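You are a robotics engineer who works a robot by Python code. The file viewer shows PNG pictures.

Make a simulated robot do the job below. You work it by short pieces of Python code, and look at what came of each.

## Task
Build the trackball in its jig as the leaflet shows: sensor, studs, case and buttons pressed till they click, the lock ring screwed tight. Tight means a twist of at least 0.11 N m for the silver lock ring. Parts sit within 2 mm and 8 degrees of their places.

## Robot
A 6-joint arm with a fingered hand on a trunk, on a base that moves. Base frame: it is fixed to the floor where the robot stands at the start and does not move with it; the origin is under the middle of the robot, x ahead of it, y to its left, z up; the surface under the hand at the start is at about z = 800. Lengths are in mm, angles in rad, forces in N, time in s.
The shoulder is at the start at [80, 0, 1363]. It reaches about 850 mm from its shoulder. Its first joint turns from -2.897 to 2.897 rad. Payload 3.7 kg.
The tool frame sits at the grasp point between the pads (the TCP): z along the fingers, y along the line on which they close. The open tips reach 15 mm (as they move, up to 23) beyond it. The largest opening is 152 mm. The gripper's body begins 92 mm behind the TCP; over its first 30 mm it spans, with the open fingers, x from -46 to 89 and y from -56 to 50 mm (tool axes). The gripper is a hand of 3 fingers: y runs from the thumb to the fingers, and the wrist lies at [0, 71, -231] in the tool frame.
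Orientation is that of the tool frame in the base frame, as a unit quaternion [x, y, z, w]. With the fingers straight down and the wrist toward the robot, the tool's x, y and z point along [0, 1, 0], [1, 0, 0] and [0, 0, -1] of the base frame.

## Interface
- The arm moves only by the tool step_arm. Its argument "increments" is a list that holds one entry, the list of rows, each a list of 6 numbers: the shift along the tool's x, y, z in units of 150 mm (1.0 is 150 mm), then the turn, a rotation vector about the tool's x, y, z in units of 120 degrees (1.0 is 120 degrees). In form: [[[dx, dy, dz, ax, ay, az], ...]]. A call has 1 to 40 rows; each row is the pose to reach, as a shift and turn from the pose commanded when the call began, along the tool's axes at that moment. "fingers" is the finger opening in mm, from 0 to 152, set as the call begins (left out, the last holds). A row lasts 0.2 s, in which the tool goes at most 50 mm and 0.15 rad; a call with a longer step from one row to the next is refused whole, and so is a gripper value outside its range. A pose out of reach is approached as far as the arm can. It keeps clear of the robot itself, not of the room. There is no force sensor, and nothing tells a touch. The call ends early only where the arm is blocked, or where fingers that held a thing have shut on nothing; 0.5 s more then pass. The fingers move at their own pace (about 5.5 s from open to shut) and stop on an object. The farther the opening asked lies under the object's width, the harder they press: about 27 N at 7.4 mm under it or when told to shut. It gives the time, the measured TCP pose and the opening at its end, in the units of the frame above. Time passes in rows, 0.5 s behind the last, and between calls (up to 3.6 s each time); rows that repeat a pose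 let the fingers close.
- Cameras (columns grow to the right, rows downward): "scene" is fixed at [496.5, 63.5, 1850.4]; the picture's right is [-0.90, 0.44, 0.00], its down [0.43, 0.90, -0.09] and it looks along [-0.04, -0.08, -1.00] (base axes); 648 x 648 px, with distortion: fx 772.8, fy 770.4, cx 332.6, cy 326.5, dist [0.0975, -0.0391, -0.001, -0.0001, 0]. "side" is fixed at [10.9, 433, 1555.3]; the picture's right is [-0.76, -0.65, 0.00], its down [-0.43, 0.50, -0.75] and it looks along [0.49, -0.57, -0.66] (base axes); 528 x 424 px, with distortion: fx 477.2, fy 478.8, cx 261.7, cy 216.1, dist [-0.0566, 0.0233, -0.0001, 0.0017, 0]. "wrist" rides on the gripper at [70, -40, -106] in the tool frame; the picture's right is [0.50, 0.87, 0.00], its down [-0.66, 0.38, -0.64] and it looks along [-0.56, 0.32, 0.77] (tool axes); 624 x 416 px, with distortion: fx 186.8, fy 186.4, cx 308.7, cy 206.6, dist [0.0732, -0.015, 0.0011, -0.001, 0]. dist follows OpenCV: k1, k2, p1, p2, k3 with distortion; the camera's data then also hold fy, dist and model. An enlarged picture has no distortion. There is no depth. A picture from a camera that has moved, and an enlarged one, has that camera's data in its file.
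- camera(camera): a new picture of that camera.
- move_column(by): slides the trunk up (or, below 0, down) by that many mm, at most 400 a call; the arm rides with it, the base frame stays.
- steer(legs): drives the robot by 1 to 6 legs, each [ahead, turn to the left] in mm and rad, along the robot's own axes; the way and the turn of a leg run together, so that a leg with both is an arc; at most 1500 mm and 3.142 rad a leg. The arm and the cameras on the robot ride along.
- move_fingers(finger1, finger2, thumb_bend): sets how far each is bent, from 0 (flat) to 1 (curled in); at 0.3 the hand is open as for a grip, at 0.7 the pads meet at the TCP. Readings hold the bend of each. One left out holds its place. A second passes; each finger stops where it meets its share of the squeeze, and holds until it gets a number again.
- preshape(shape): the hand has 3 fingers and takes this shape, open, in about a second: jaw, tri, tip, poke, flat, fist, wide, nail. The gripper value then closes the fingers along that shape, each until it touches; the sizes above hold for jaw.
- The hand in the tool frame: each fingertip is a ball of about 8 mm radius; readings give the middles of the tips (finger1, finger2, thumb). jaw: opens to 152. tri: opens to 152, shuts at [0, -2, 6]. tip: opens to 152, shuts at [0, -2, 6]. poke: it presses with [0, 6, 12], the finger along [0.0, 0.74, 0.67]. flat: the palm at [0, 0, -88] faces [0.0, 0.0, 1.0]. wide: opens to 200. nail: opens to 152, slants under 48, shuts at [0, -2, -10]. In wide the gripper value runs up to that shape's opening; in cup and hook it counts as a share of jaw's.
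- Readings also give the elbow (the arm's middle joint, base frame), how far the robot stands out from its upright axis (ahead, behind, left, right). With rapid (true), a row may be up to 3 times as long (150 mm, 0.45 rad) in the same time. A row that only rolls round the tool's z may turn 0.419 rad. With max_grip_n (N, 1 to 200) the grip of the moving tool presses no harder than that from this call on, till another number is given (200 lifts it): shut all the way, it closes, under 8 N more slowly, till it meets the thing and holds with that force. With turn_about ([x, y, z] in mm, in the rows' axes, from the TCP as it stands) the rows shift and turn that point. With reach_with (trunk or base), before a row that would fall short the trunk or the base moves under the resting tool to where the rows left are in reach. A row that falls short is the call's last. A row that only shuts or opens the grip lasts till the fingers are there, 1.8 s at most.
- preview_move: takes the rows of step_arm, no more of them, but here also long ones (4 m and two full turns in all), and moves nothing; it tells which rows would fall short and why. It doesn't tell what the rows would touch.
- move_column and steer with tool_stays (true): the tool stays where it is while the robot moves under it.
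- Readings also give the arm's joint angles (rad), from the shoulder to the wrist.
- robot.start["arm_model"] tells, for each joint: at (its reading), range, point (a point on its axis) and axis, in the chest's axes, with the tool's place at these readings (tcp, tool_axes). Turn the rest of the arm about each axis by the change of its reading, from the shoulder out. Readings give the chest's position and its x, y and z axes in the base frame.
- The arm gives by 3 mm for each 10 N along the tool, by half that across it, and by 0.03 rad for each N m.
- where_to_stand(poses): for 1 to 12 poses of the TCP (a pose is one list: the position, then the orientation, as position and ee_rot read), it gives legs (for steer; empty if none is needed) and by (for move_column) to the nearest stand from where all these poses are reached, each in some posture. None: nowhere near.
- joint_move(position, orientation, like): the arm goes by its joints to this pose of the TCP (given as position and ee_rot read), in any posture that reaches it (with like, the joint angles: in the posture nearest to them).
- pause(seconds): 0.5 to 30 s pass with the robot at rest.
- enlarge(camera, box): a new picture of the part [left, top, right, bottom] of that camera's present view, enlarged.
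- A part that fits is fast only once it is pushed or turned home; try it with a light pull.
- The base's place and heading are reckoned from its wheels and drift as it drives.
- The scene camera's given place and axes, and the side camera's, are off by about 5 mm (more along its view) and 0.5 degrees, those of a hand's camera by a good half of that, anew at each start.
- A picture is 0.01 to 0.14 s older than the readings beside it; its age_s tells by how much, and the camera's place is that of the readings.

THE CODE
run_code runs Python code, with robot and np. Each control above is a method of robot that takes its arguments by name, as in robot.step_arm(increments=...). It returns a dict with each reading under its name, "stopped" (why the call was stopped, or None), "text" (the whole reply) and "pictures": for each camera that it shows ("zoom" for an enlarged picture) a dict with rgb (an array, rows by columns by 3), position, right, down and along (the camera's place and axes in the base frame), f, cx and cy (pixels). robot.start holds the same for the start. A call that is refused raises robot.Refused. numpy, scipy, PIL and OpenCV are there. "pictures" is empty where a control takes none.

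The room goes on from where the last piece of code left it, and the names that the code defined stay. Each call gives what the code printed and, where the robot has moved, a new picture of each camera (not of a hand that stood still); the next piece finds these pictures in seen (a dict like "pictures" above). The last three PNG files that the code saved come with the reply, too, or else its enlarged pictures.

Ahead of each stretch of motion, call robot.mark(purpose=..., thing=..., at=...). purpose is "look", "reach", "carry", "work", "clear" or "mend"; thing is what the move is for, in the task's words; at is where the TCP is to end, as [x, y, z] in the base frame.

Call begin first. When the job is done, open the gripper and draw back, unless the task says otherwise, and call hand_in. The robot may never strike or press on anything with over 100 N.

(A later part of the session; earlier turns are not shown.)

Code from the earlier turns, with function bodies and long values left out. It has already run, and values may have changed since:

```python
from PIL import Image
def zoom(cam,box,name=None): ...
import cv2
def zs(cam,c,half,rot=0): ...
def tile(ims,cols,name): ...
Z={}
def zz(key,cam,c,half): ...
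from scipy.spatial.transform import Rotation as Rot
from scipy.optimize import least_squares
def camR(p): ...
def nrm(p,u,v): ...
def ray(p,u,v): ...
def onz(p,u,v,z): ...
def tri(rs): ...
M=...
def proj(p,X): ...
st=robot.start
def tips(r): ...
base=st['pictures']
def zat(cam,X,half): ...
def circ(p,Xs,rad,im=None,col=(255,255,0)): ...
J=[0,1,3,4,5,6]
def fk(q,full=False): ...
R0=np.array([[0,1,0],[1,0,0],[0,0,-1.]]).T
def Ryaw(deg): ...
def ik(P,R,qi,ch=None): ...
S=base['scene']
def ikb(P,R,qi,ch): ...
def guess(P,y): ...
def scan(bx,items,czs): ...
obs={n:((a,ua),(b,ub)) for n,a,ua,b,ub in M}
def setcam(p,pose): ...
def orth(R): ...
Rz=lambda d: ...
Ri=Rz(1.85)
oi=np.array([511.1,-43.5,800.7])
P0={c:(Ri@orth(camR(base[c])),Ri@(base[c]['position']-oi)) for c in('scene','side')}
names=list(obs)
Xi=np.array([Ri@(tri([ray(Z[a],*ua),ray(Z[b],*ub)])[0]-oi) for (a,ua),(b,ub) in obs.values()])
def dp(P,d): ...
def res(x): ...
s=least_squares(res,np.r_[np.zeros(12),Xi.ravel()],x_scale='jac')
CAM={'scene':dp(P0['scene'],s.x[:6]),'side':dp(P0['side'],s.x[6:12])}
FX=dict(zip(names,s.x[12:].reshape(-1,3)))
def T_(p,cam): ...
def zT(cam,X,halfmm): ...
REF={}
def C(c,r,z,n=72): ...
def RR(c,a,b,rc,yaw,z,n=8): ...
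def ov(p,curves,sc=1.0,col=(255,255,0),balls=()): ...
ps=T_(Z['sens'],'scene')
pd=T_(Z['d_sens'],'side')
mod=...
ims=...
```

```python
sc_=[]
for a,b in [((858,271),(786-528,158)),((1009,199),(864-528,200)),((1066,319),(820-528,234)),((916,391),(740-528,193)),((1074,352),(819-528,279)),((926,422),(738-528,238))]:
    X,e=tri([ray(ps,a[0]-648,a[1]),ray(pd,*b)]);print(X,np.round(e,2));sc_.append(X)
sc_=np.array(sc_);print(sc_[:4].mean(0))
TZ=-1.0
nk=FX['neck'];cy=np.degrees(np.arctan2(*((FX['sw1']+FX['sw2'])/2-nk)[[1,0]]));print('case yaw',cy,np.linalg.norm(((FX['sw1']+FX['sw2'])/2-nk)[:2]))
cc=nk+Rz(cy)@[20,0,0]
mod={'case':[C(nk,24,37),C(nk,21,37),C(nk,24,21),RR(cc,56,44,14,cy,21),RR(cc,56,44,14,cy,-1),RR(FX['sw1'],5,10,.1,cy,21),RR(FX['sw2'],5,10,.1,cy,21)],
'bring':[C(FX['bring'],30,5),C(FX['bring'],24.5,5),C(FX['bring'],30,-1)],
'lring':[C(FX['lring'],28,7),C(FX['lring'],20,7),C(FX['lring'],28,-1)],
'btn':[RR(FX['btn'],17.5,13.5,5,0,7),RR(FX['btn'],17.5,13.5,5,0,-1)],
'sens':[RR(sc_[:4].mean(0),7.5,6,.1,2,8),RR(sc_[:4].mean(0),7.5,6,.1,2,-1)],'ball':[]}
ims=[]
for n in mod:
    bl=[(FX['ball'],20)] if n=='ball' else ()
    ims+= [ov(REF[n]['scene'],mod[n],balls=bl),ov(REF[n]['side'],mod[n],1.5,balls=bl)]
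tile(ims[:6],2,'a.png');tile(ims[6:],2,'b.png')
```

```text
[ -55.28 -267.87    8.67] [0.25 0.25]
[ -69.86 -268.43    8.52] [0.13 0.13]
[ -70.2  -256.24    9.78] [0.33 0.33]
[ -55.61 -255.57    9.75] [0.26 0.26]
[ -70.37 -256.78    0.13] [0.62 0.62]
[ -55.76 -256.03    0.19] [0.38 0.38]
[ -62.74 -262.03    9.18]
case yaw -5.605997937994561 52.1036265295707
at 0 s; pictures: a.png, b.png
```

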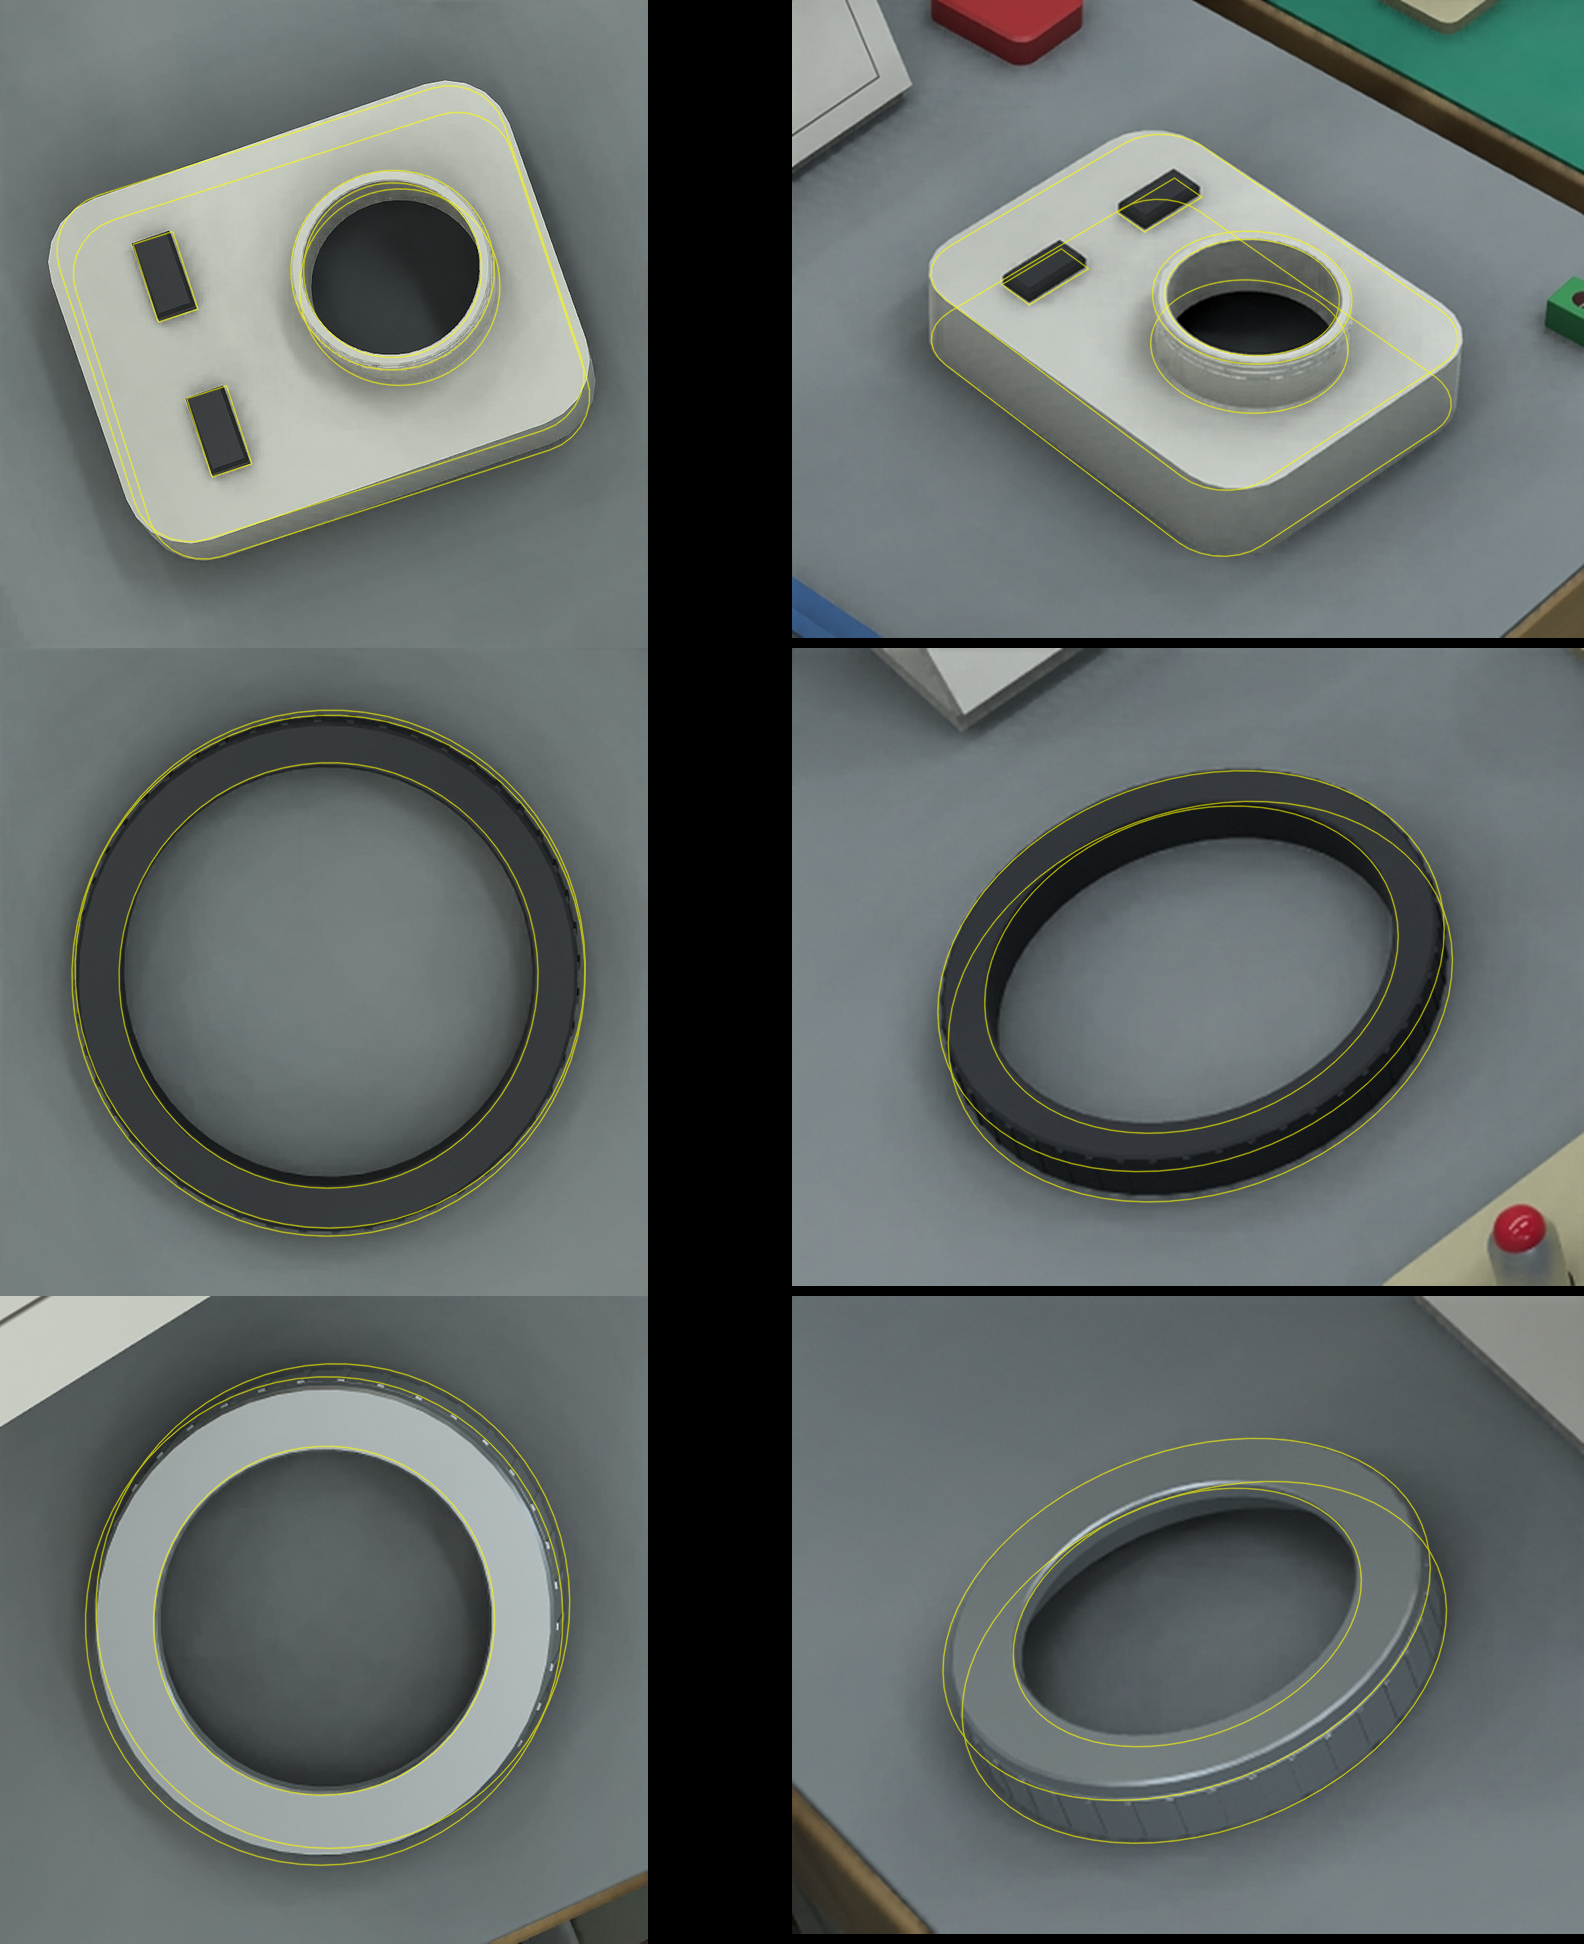

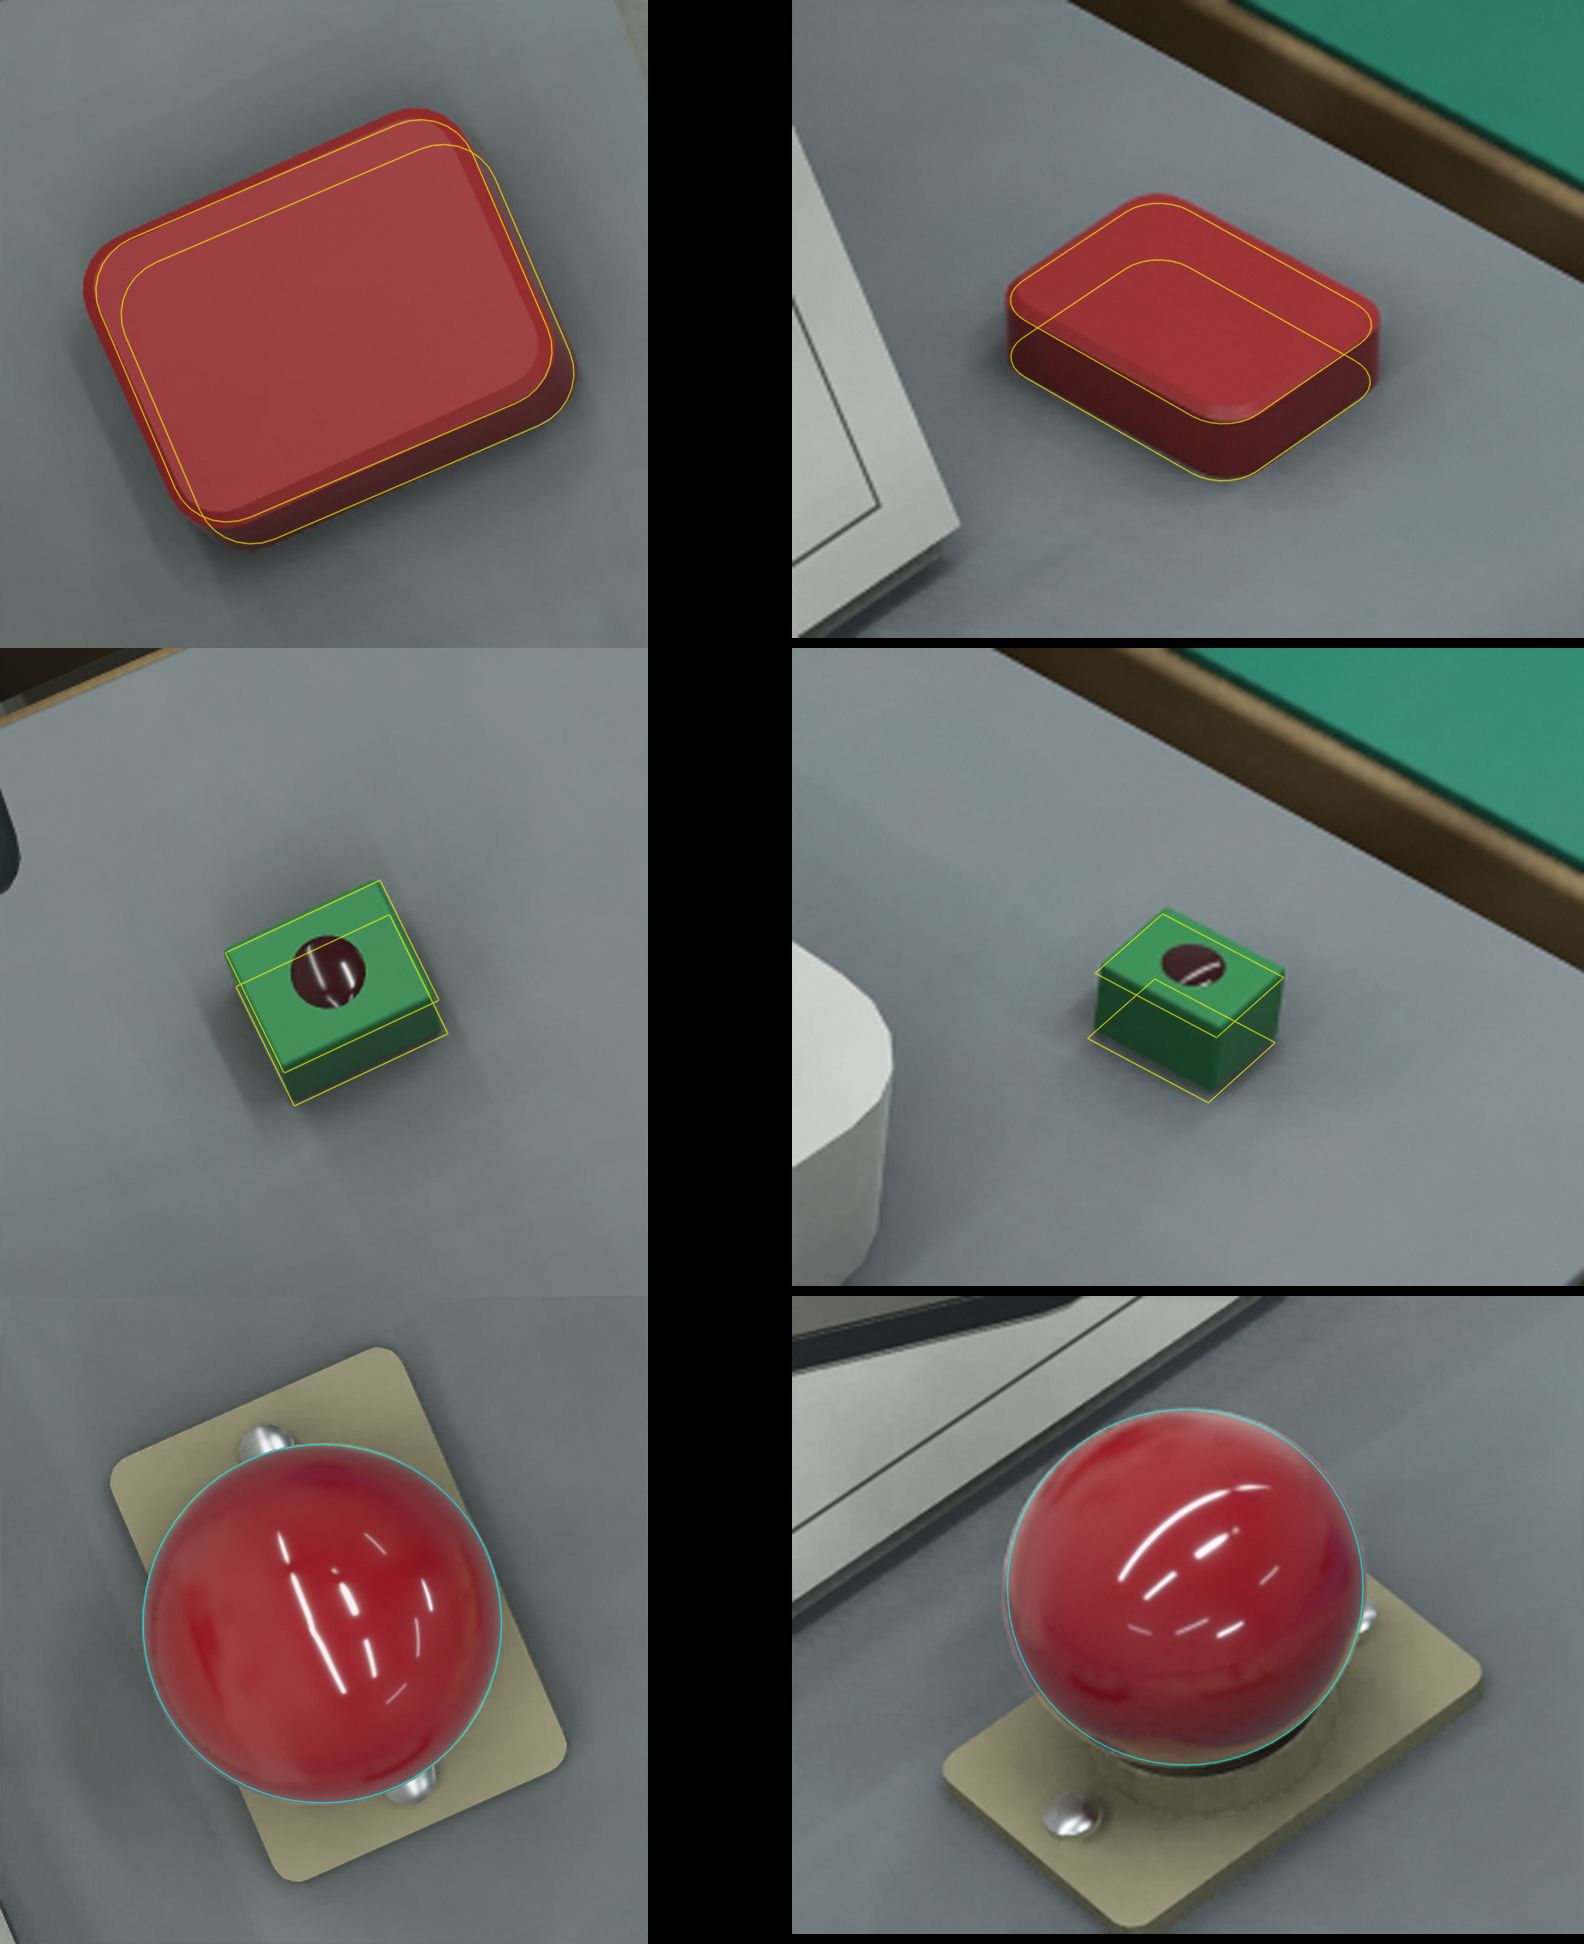

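```python
from scipy.spatial.transform import Slerp
from scipy.ndimage import gaussian_filter1d
class G: pass
g=G();g.P=np.array([523.,-292.5,1006.3]);g.R=R0.copy();g.last=st;g.log=[]
g.TR=Rz(-1.85);g.To=np.array([505.5,-40.,800.])   # T -> readings frame (first guess)
B=lambda X:g.TR@np.array(X,float)+g.To
Ti=lambda X:g.TR.T@(np.array(X,float)-g.To)
RT=lambda y:g.TR@Ryaw(y)
def yawof(R):
    y=(g.TR.T@R)[:,1];return np.degrees(np.arctan2(y[1],y[0]))
def path(wps,v=30,w=0.11,blend=10,nmin=2,start=None):
    """smooth path through waypoints [(P,R)], eased at both ends"""
    W=[start or (g.P,g.R)]+[(np.array(P,float),R) for P,R in wps]
    d=[max(np.linalg.norm(b[0]-a[0])/v,Rot.from_matrix(a[1].T@b[1]).magnitude()/w,1e-4) for a,b in zip(W,W[1:])]
    t=np.r_[0,np.cumsum(d)];N=600;tt=np.linspace(0,t[-1],N)
    PP=np.array([np.interp(tt,t,[x[0][k] for x in W]) for k in range(3)]).T
    Q=Slerp(t,Rot.from_matrix([x[1] for x in W]))(tt).as_quat()
    for i in range(1,N):
        if Q[i]@Q[i-1]<0:Q[i]*=-1
    if len(W)>2 and blend>0:
        sg=min(blend/v/t[-1]*N,N/4)
        def sm(A):
            E=np.r_[2*A[0]-A[:0:-1],A,2*A[-1]-A[-2::-1]];return gaussian_filter1d(E,sg,axis=0)[N-1:2*N-1]
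        PP=sm(PP);Q=sm(Q)
    n=max(int(np.ceil(t[-1]+1.5)),nmin)
    sp=np.minimum(1,np.minimum(np.arange(n)+.7,np.arange(n)[::-1]+.7)/1.9);u=np.cumsum(sp)/sp.sum()*(N-1)
    ip=lambda A,x:np.array([np.interp(x,np.arange(N),A[:,k]) for k in range(A.shape[1])])
    return [(ip(PP,x),Rot.from_quat(ip(Q,x)).as_matrix()) for x in u]
def rows(pl):
    return [[list(map(float,np.r_[g.R.T@(P-g.P)/150,Rot.from_matrix(g.R.T@R).as_rotvec()/np.radians(120)])) for P,R in pl]]
def chestpose(r=None):
    r=r or g.last;return np.array(r['chest position']),orth(np.array(r['chest axes']).T)
def check(pl,ch=None,q=None,show=True,fix=False):
    c,A=chestpose();c=c if ch is None else np.array(ch,float)
    q=np.array(g.last['joint angles']) if q is None else q;out=[];qs=[]
    for P,R in pl:
        q,e,m=ikb(A.T@(P-c),A.T@R,q,np.zeros(3))
        k=0
        while fix and q[5]<-1.965 and k<8:
            q2=q.copy();q2[5]=-1.95;R=A@fk(q2)[1];q,e,m=ikb(A.T@(P-c),A.T@R,q2,np.zeros(3));k+=1
        out.append((P,orth(R)));qs.append(q)
        if show:print(Ti(P),round(yawof(R)),'tilt',round(np.degrees(np.arccos(min(1,-R[2,2]))),1),q[J],round(e,3),round(m,2))
    g.qend=q
    return out
def rep(r):
    Rm=Rot.from_quat(r['ee_rot']).as_matrix();Pm=np.array(r['position'])
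    print('t',r['time'],'stopped',r['stopped'],'| T pos',Ti(Pm),'yaw',round(yawof(Rm),2),'| meas-cmd',Pm-g.P,np.degrees(Rot.from_matrix(Rm@g.R.T).as_rotvec()),'\n   w',r['width'],r['bend'],r['fingertips'],'q',r['joint angles'],'chest',r['chest position'])
def go(pl,**kw):
    r=robot.step_arm(increments=rows(pl),**kw)
    g.P,g.R=pl[-1][0].copy(),pl[-1][1].copy();g.last=r;g.log.append((g.P.copy(),g.R.copy(),{k:v for k,v in r.items() if k!='pictures'}))
    rep(r)
    if r['stopped']: print(r['text']); raise RuntimeError('stopped')
    return r
def mark(p,t,P): robot.mark(purpose=p,thing=t,at=[float(round(x,1)) for x in P])
SENS=np.array([-62.7,-262.1,0])
pl=path([(B(SENS+[0,0,95]),RT(-117.7))])
pl=check(pl,fix=True)
print(robot.preview_move(increments=rows(pl))['text'])
for ch in ([0,0,1468],[80,0,1468],[165,0,1468]): check(pl[-1:],ch=ch,q=g.qend)
```

```text
[  23.98 -252.    204.2 ] 30 tilt 43.0 [ 0.48  0.45  1.79 -0.55 -1.95 -0.91] 0.0 0.06
[  19.93 -252.47  199.1 ] 24 tilt 46.3 [ 0.5   0.41  1.82 -0.47 -1.95 -0.77] 0.0 0.06
[  15.4 -253.   193.4] 17 tilt 49.4 [ 0.53  0.37  1.85 -0.38 -1.95 -0.61] 0.0 0.06
[  10.88 -253.52  187.7 ] 5 tilt 51.1 [ 0.55  0.35  1.86 -0.28 -1.96 -0.44] 0.0 0.05
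[   6.35 -254.05  182.  ] -8 tilt 53.2 [ 0.58  0.32  1.88 -0.17 -1.94 -0.27] 0.0 0.06
[   1.83 -254.58  176.3 ] -24 tilt 54.0 [ 0.6   0.3   1.88 -0.06 -1.94 -0.09] 0.0 0.07
[  -2.69 -255.11  170.6 ] -42 tilt 53.3 [ 0.63  0.29  1.88  0.05 -1.94  0.08] 0.0 0.07
[  -7.22 -255.63  164.9 ] -58 tilt 51.5 [ 0.65  0.29  1.87  0.16 -1.94  0.25] 0.0 0.07
[ -11.74 -256.16  159.2 ] -70 tilt 48.7 [ 0.68  0.3   1.85  0.26 -1.94  0.42] 0.0 0.06
[ -16.27 -256.69  153.5 ] -79 tilt 45.1 [ 0.71  0.31  1.82  0.35 -1.95  0.57] 0.0 0.06
[ -20.79 -257.22  147.8 ] -86 tilt 41.1 [ 0.73  0.33  1.79  0.43 -1.95  0.71] 0.0 0.05
[ -25.32 -257.74  142.1 ] -91 tilt 36.7 [ 0.75  0.35  1.75  0.51 -1.96  0.84] 0.0 0.05
[ -29.84 -258.27  136.4 ] -96 tilt 32.2 [ 0.77  0.38  1.71  0.57 -1.96  0.95] 0.0 0.04
[ -34.36 -258.8   130.7 ] -100 tilt 28.5 [ 0.79  0.39  1.67  0.62 -1.95  1.05] 0.0 0.05
[ -38.89 -259.32  125.  ] -104 tilt 24.1 [ 0.81  0.42  1.61  0.66 -1.95  1.14] 0.0 0.05
[ -43.41 -259.85  119.3 ] -107 tilt 19.7 [ 0.82  0.44  1.56  0.69 -1.95  1.22] 0.0 0.05
[ -47.94 -260.38  113.6 ] -110 tilt 15.3 [ 0.83  0.47  1.49  0.71 -1.96  1.3 ] 0.0 0.05
[ -52.46 -260.91  107.9 ] -112 tilt 10.3 [ 0.84  0.51  1.41  0.72 -1.96  1.36] 0.0 0.04
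[ -56.99 -261.43  102.2 ] -115 tilt 6.1 [ 0.84  0.54  1.33  0.72 -1.96  1.41] 0.0 0.05
[ -61.03 -261.91   97.1 ] -117 tilt 1.9 [ 0.85  0.58  1.24  0.72 -1.96  1.45] 0.0 0.05
[ -62.7 -262.1   95. ] -118 tilt 0.0 [ 0.85  0.6   1.2   0.72 -1.96  1.46] 0.0 0.05
would fall short: row 1, 2, 3, 4, 5, 6, 7, 8, 9, 10, 11, 12, 13, 14, 15, 16, 17, 18, 19, 20, 21 (row 1: joint 3, 5 at its end (1 is at the shoulder); short by 3.0 mm and 0.803 rad; another posture of the arm reaches the last pose; with reach_with the robot looks for a place from which the rows are in reach)
fingertips at the last pose, as now bent (base frame): [[478.0, -372.0, 890.0], [351.0, -300.0, 890.0], [476.0, -226.0, 890.0]]
[ -62.7 -262.1   95. ] -118 tilt 0.0 [ 0.85  0.65  0.69  0.65 -1.6   1.17] 0.0 0.41
[ -62.7 -262.1   95. ] -118 tilt 0.0 [ 0.99  0.43  1.1   0.63 -1.83  1.17] 0.0 0.18
[ -62.7 -262.1   95. ] -118 tilt 0.0 [ 1.17  0.29  1.32  0.6  -2.    1.07] 0.0 0.01
at 0 s; pictures: scene, wrist, side
```

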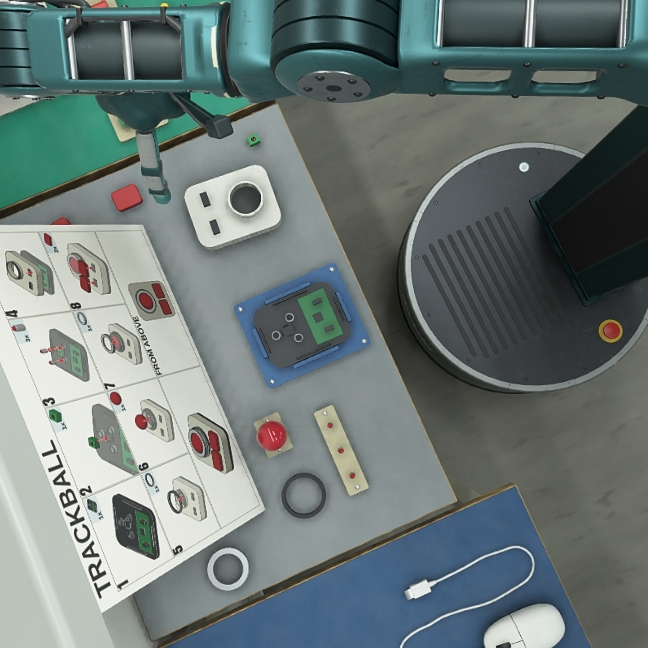

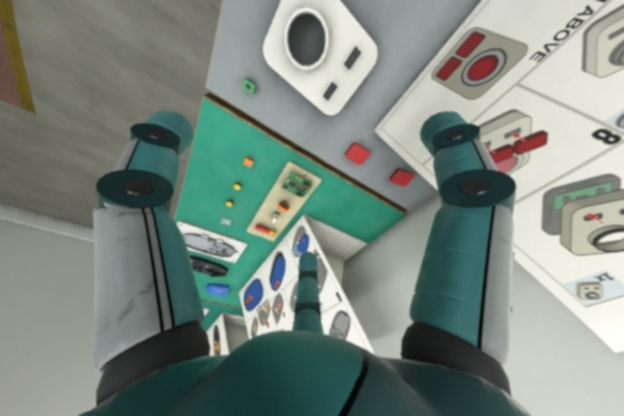

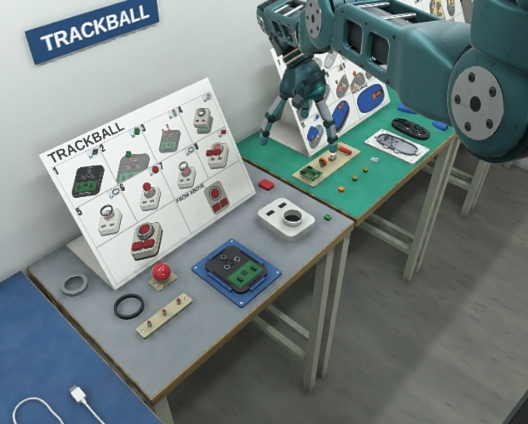

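```python
def qcur():
    c,A=chestpose();return ik(A.T@(g.P-c),A.T@g.R,np.array(g.last['joint angles']),np.zeros(3))[0]
def jwps(qa,qb,n=12):
    c,A=chestpose();out=[]
    for s in np.linspace(0,1,n+1)[1:]:
        p,r=fk(qa+(qb-qa)*s);out.append((A@p+c,orth(A@r)))
    return out
tgt=(B(SENS+[0,0,70]),RT(-117.7))
check([tgt],q=g.qend);qb=g.qend
w=jwps(np.array(st['joint angles']),qb);w[-1]=tgt
pl=path(w);check(pl)
print(robot.preview_move(increments=rows(pl))['text'])
pl2=path([tgt]);print(robot.preview_move(increments=rows(pl2))['text'])
```

```text
[ -62.7 -262.1   70. ] -118 tilt 0.0 [ 0.85  0.59  1.11  0.69 -1.89  1.4 ] 0.0 0.12
[  26.97 -254.1   202.4 ] 0 tilt 1.0 [ 0.52  1.2   0.36 -0.37 -2.15 -0.6 ] 0.0 -0.14
[  30.18 -259.69  192.93] -5 tilt 3.3 [ 0.54  1.2   0.34 -0.31 -2.11 -0.49] 0.0 -0.11
[  32.98 -266.26  182.86] -10 tilt 5.7 [ 0.55  1.19  0.32 -0.25 -2.07 -0.38] 0.0 -0.06
[  34.88 -273.12  173.34] -16 tilt 7.9 [ 0.57  1.2   0.27 -0.2  -2.01 -0.27] 0.0 -0.01
[  35.48 -279.61  164.34] -22 tilt 9.8 [ 0.58  1.18  0.28 -0.15 -1.98 -0.17] 0.0 0.02
[  35.21 -285.79  155.67] -28 tilt 11.5 [ 0.6   1.15  0.32 -0.1  -1.97 -0.07] 0.0 0.04
[  33.55 -291.29  147.47] -33 tilt 12.8 [ 0.62  1.12  0.37 -0.05 -1.97  0.02] 0.0 0.04
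[  31.12 -296.29  139.51] -39 tilt 13.9 [ 0.63  1.08  0.42  0.   -1.96  0.11] 0.0 0.05
[  27.48 -300.43  131.93] -46 tilt 14.7 [ 0.65  1.05  0.47  0.06 -1.96  0.21] 0.0 0.05
[  23.02 -303.77  124.61] -52 tilt 15.3 [ 0.66  1.01  0.52  0.11 -1.95  0.3 ] 0.0 0.06
[  17.72 -306.22  117.56] -58 tilt 15.5 [ 0.68  0.98  0.57  0.16 -1.94  0.4 ] 0.0 0.06
[  11.58 -307.47  110.84] -64 tilt 15.4 [ 0.69  0.94  0.62  0.21 -1.94  0.49] 0.0 0.07
[   4.91 -307.87  104.36] -70 tilt 15.0 [ 0.71  0.9   0.67  0.26 -1.93  0.59] 0.0 0.07
[  -2.45 -306.81   98.3 ] -77 tilt 14.2 [ 0.73  0.87  0.72  0.31 -1.93  0.68] 0.0 0.08
[ -10.15 -304.75   92.56] -83 tilt 13.2 [ 0.74  0.83  0.78  0.36 -1.92  0.78] 0.0 0.08
[ -18.26 -301.32   87.29] -89 tilt 11.9 [ 0.76  0.79  0.83  0.41 -1.92  0.88] 0.0 0.09
[ -26.59 -296.52   82.58] -94 tilt 10.2 [ 0.78  0.76  0.88  0.47 -1.91  0.97] 0.0 0.09
[ -35.06 -290.61   78.36] -100 tilt 8.3 [ 0.79  0.72  0.93  0.52 -1.91  1.07] 0.0 0.1
[ -43.58 -283.12   74.98] -106 tilt 6.1 [ 0.81  0.68  0.99  0.57 -1.9   1.17] 0.0 0.11
[ -52.07 -274.54   72.3 ] -111 tilt 3.5 [ 0.83  0.64  1.04  0.63 -1.9   1.27] 0.0 0.11
[ -59.6  -265.74   70.66] -116 tilt 1.0 [ 0.84  0.61  1.09  0.67 -1.89  1.36] 0.0 0.12
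[ -62.7 -262.1   70. ] -118 tilt 0.0 [ 0.85  0.59  1.11  0.69 -1.89  1.4 ] 0.0 0.12
every row is in reach
fingertips at the last pose, as now bent (base frame): [[478.0, -372.0, 865.0], [351.0, -300.0, 865.0], [476.0, -226.0, 865.0]]
would fall short: row 3, 4, 5, 6, 9, 10, 11, 12, 13, 14, 15, 16, 17, 18, 19, 20, 21 (row 3: joint 3, 5 at its end (1 is at the shoulder); short by 6.0 mm and 0.052 rad; another posture of the arm reaches the last pose; with reach_with the robot looks for a place from which the rows are in reach)
fingertips at the last pose, as now bent (base frame): [[478.0, -372.0, 865.0], [351.0, -300.0, 865.0], [476.0, -226.0, 865.0]]
at 0 s; pictures: scene, wrist, side
```

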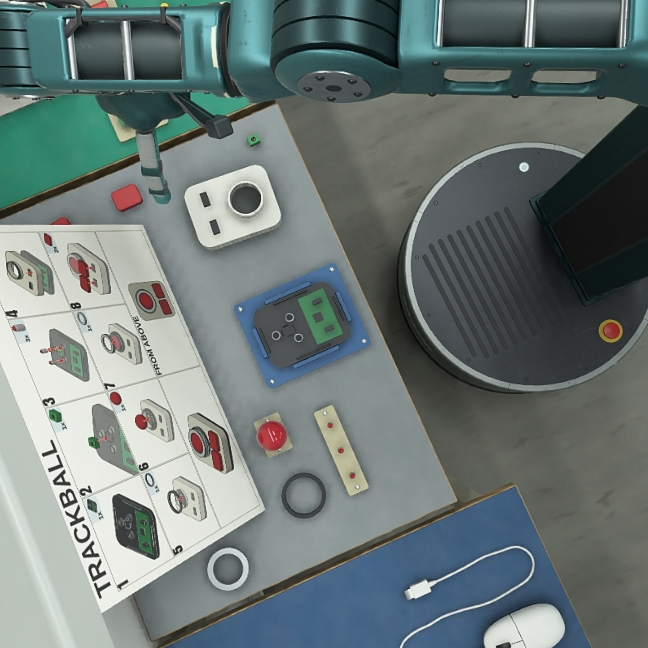

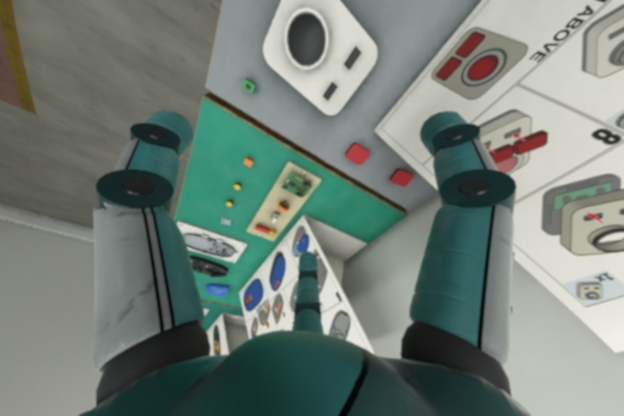

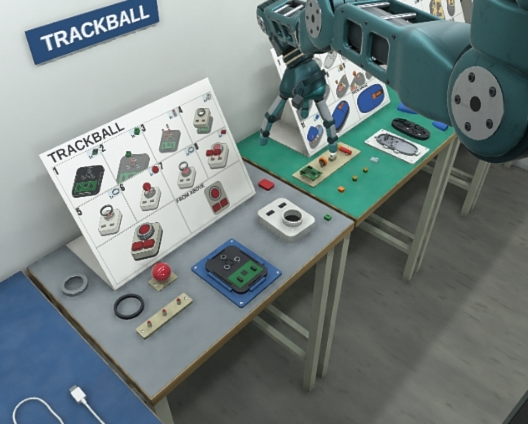

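```python
g.P=np.array([523.3,-292.0,1006.5])
pl=path(w)
mark('reach','sensor',pl[-1][0])
r=go(pl,fingers=32)
r=robot.move_column(by=1468-r['chest position'][2],tool_stays=True);g.last=r;rep(r)
if not r['stopped']:
    r=robot.steer(legs=[[165,0]],tool_stays=True);g.last=r;rep(r);print(r['text'])
```

```text
t 4.8 stopped None | T pos [ -63.16 -262.48   71.6 ] yaw -117.92 | meas-cmd [-0.47 -0.36  1.6 ] [ 0.11 -0.03 -0.22] 
   w 32.5 [0.62, 0.62, 0.61] [[20.9, 12.1, 5.8], [-20.9, 12.1, 5.7], [-0.1, -24.0, 6.3]] q [0.848, 0.59, 0.0, 1.121, 0.696, -1.89, 1.407] chest [-0.9, 1.4, 1363.2]
t 7.0 stopped None | T pos [ -62.92 -263.67   70.7 ] yaw -117.81 | meas-cmd [-0.27 -1.56  0.7 ] [ 0.22 -0.06 -0.11] 
   w 32.5 [0.62, 0.62, 0.61] [[20.9, 12.1, 5.8], [-20.9, 12.1, 5.7], [-0.1, -24.0, 6.3]] q [0.848, 0.77, 0.0, 0.349, 0.661, -1.424, 1.035] chest [0.6, 0.5, 1467.1]
t 10.8 stopped None | T pos [ -60.82 -263.7    70.7 ] yaw -117.95 | meas-cmd [ 1.83 -1.66  0.7 ] [ 0.22 -0.06 -0.25] 
   w 32.5 [0.62, 0.62, 0.61] [[20.9, 12.1, 5.8], [-20.9, 12.1, 5.7], [-0.1, -24.0, 6.3]] q [1.168, 0.3, 0.0, 1.213, 0.578, -1.923, 1.011] chest [169.8, -1.3, 1467.5]
time: 10.8
position: [436.2, -301.6, 870.7]
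ee_rot: [0.966, -0.257, 0.0, -0.002]
width: 32.5
shape: jaw
bend: [0.62, 0.62, 0.61]
fingertips: [[20.9, 12.1, 5.8], [-20.9, 12.1, 5.7], [-0.1, -24.0, 6.3]]
joint angles: [1.168, 0.3, 0.0, 1.213, 0.578, -1.923, 1.011]
elbow: [298.3, -126.2, 1150.9]
trunk travel left (down, up): [-828.0, 12.0]
robot x, y, heading: [167.9, -1.1, -0.008]
stands out: [381.0, 268.0, 304.0, 421.0]
chest position: [169.8, -1.3, 1467.5]
chest axes: [[1.0, -0.0028, -0.0012], [0.0028, 1.0, 0.0001], [0.0012, -0.0001, 1.0]]
at 11 s; pictures: scene, wrist, side
```

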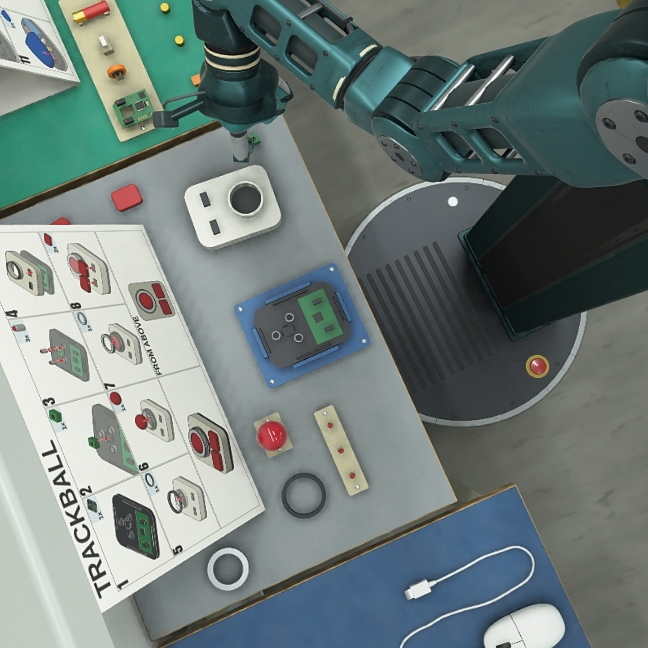

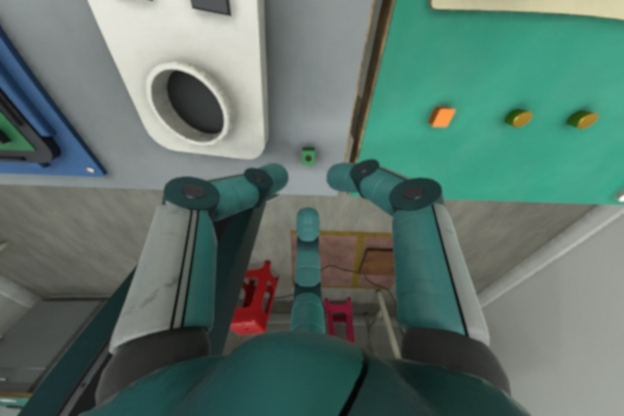

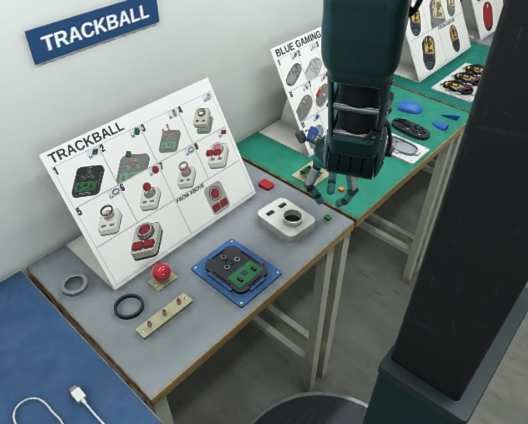

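```python
def toolT(r=None):
    r=r or g.last;return Ti(r['position']),g.TR.T@Rot.from_quat(r['ee_rot']).as_matrix()
def tipsT(pose=None,r=None):
    r=r or g.last;P,R=pose or toolT(r);return P+np.array(r['fingertips'])@R.T
tp=tipsT();bl=[(X,8) for X in tp]
d1=zT('side',tp.mean(0)+[0,0,10],55);s1=zT('scene',tp.mean(0),55)
w1=zoom('wrist',[238,130,382,240])
pw=seen['wrist'];print({k:v for k,v in pw.items() if k!='rgb'})
Rm=Rot.from_quat(g.last['ee_rot']).as_matrix();print(Rm.T@(pw['position']-g.last['position']));print(np.array2string(Rm.T@camR(pw),precision=4))
tile([ov(d1,[],1.5,balls=bl),ov(s1,[],1,balls=bl)],2,'a.png')
ov(w1,[],2,balls=[(X,8) for X in tips(g.last)]).save('b.png')
w1b=zoom('wrist',[0,0,330,220]);ov(w1b,[],2).save('c.png')
```

```text
{'position': array([ 518. , -301.3,  977.7]), 'right': array([ 0., -1., -0.]), 'down': array([-0.76, -0.  ,  0.64]), 'along': array([-0.64,  0.  , -0.76]), 'f': 186.8, 'cx': 308.7, 'cy': 206.6, 'fy': 186.4, 'dist': array([ 0.07, -0.01,  0.  , -0.  ,  0.  ]), 'model': 'radial', 'age_s': 0.046}
[  70.73  -41.32 -106.91]
[[ 0.4998 -0.6617 -0.559 ]
 [ 0.8662  0.381   0.3232]
 [-0.0009 -0.6457  0.7635]]
at 11 s; pictures: a.png, b.png, c.png
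```

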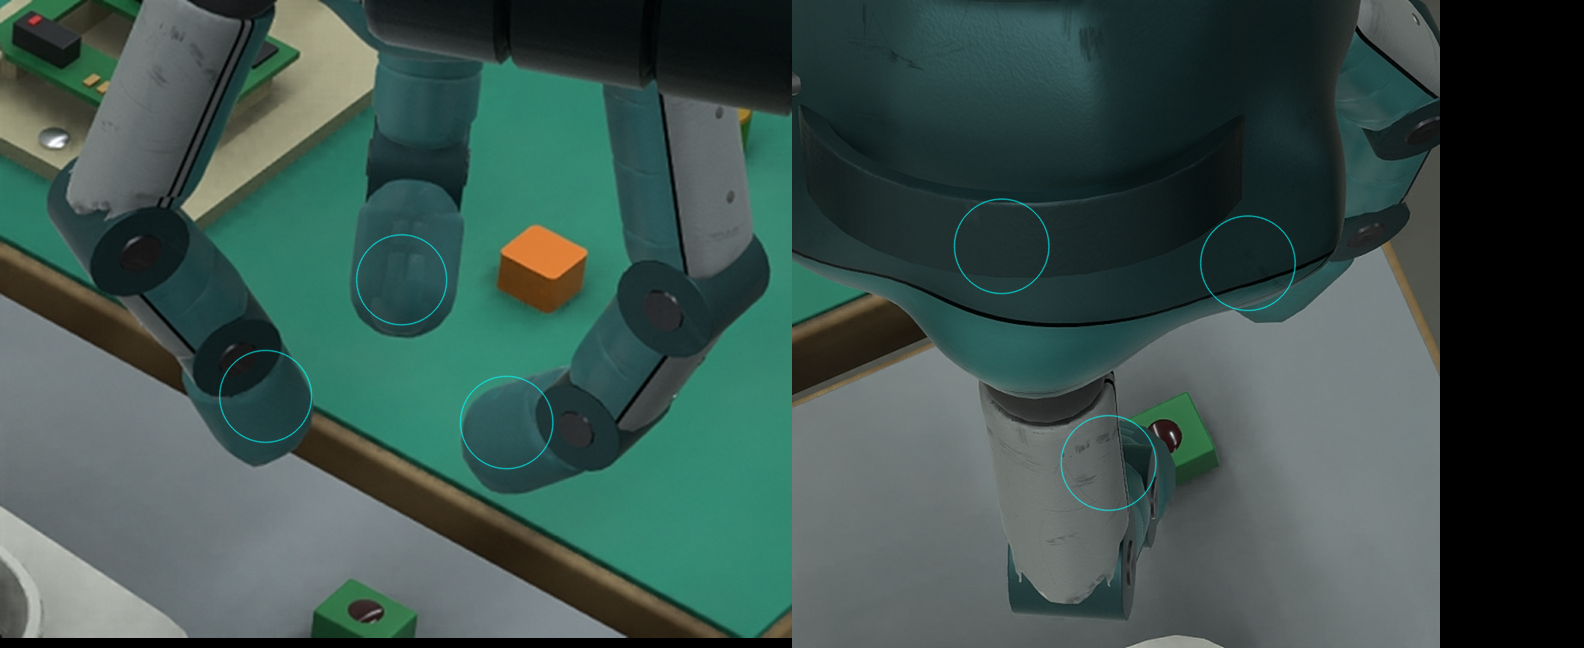

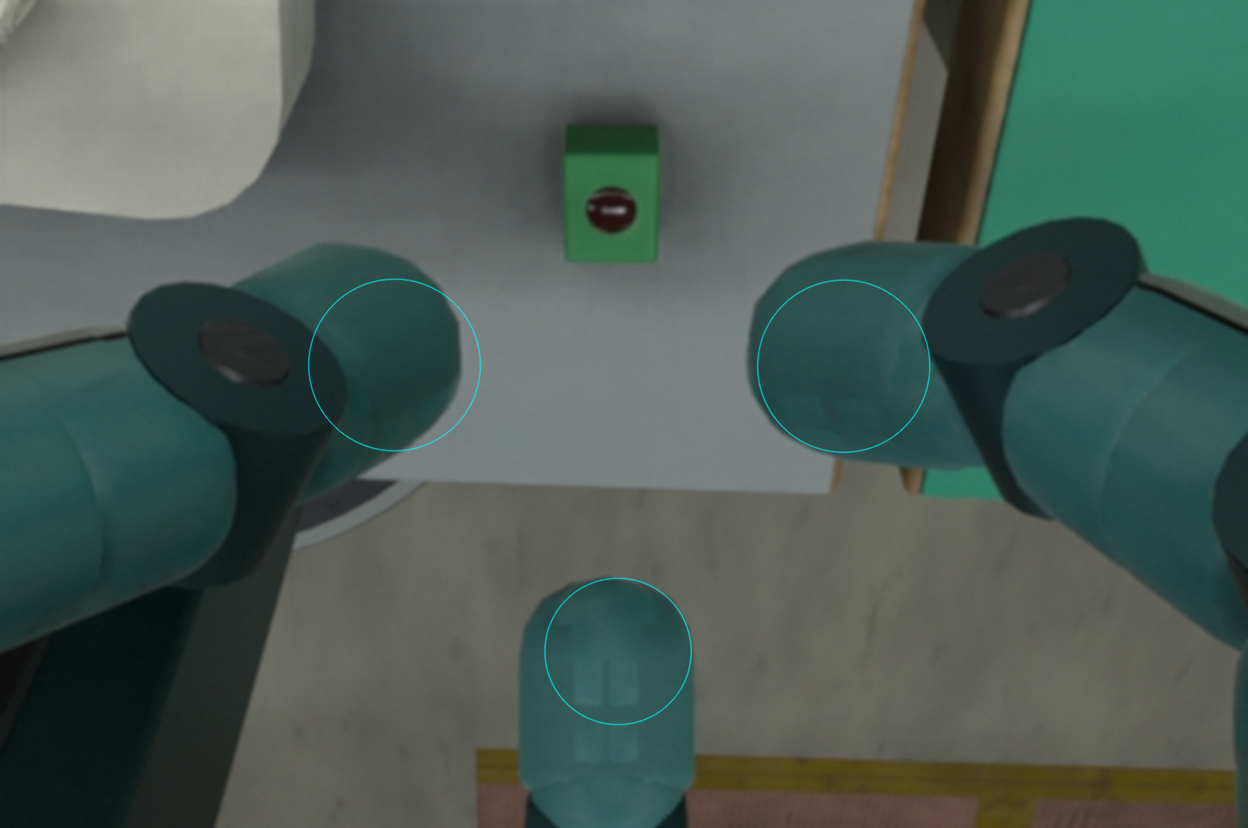

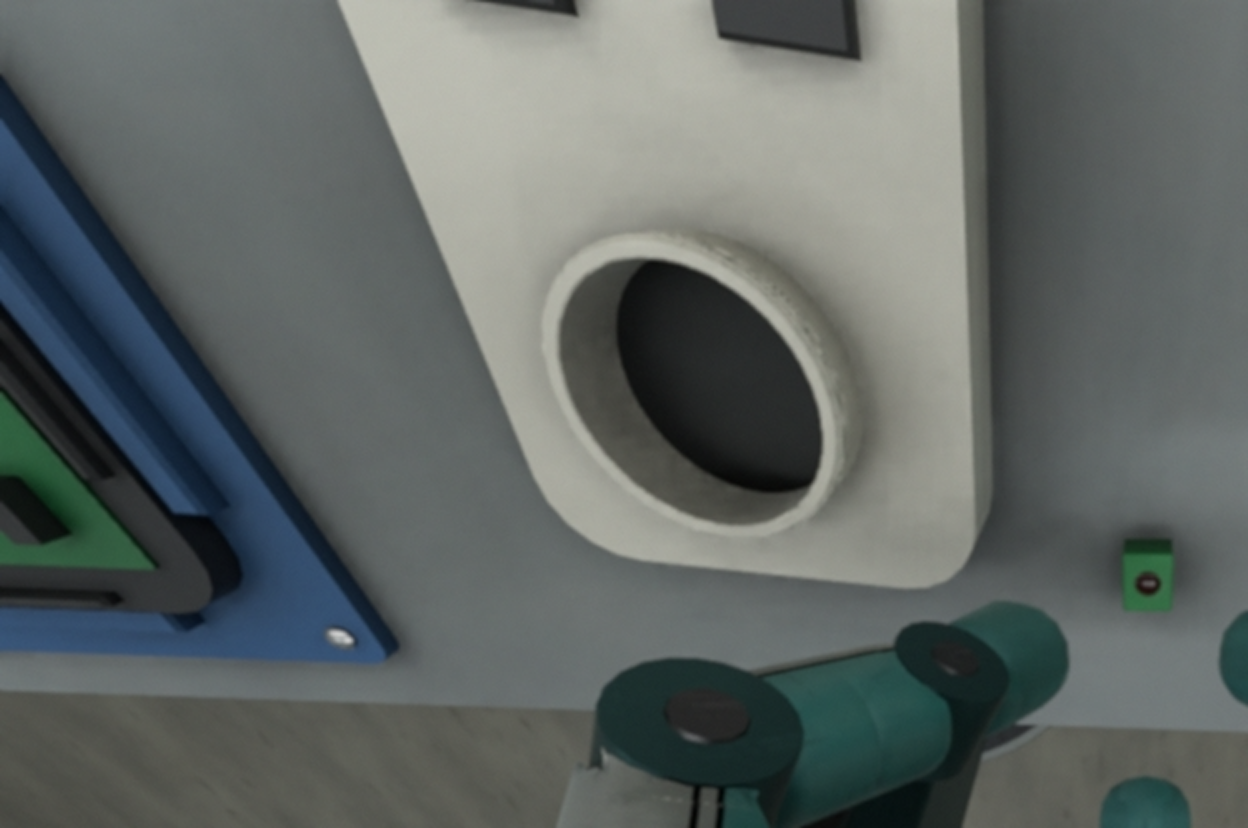

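```python
w1c=zoom('wrist',[294,0,624,220])
s1b=T_(zoom('scene',[130,0,240,110]),'scene');d1b=T_(zoom('side',[310,170,370,230]),'side')
ov(w1c,[],2).save('a.png');tile([ov(s1b,[]),ov(d1b,[])],2,'b.png')
```

```text
at 11 s; pictures: a.png, b.png
```

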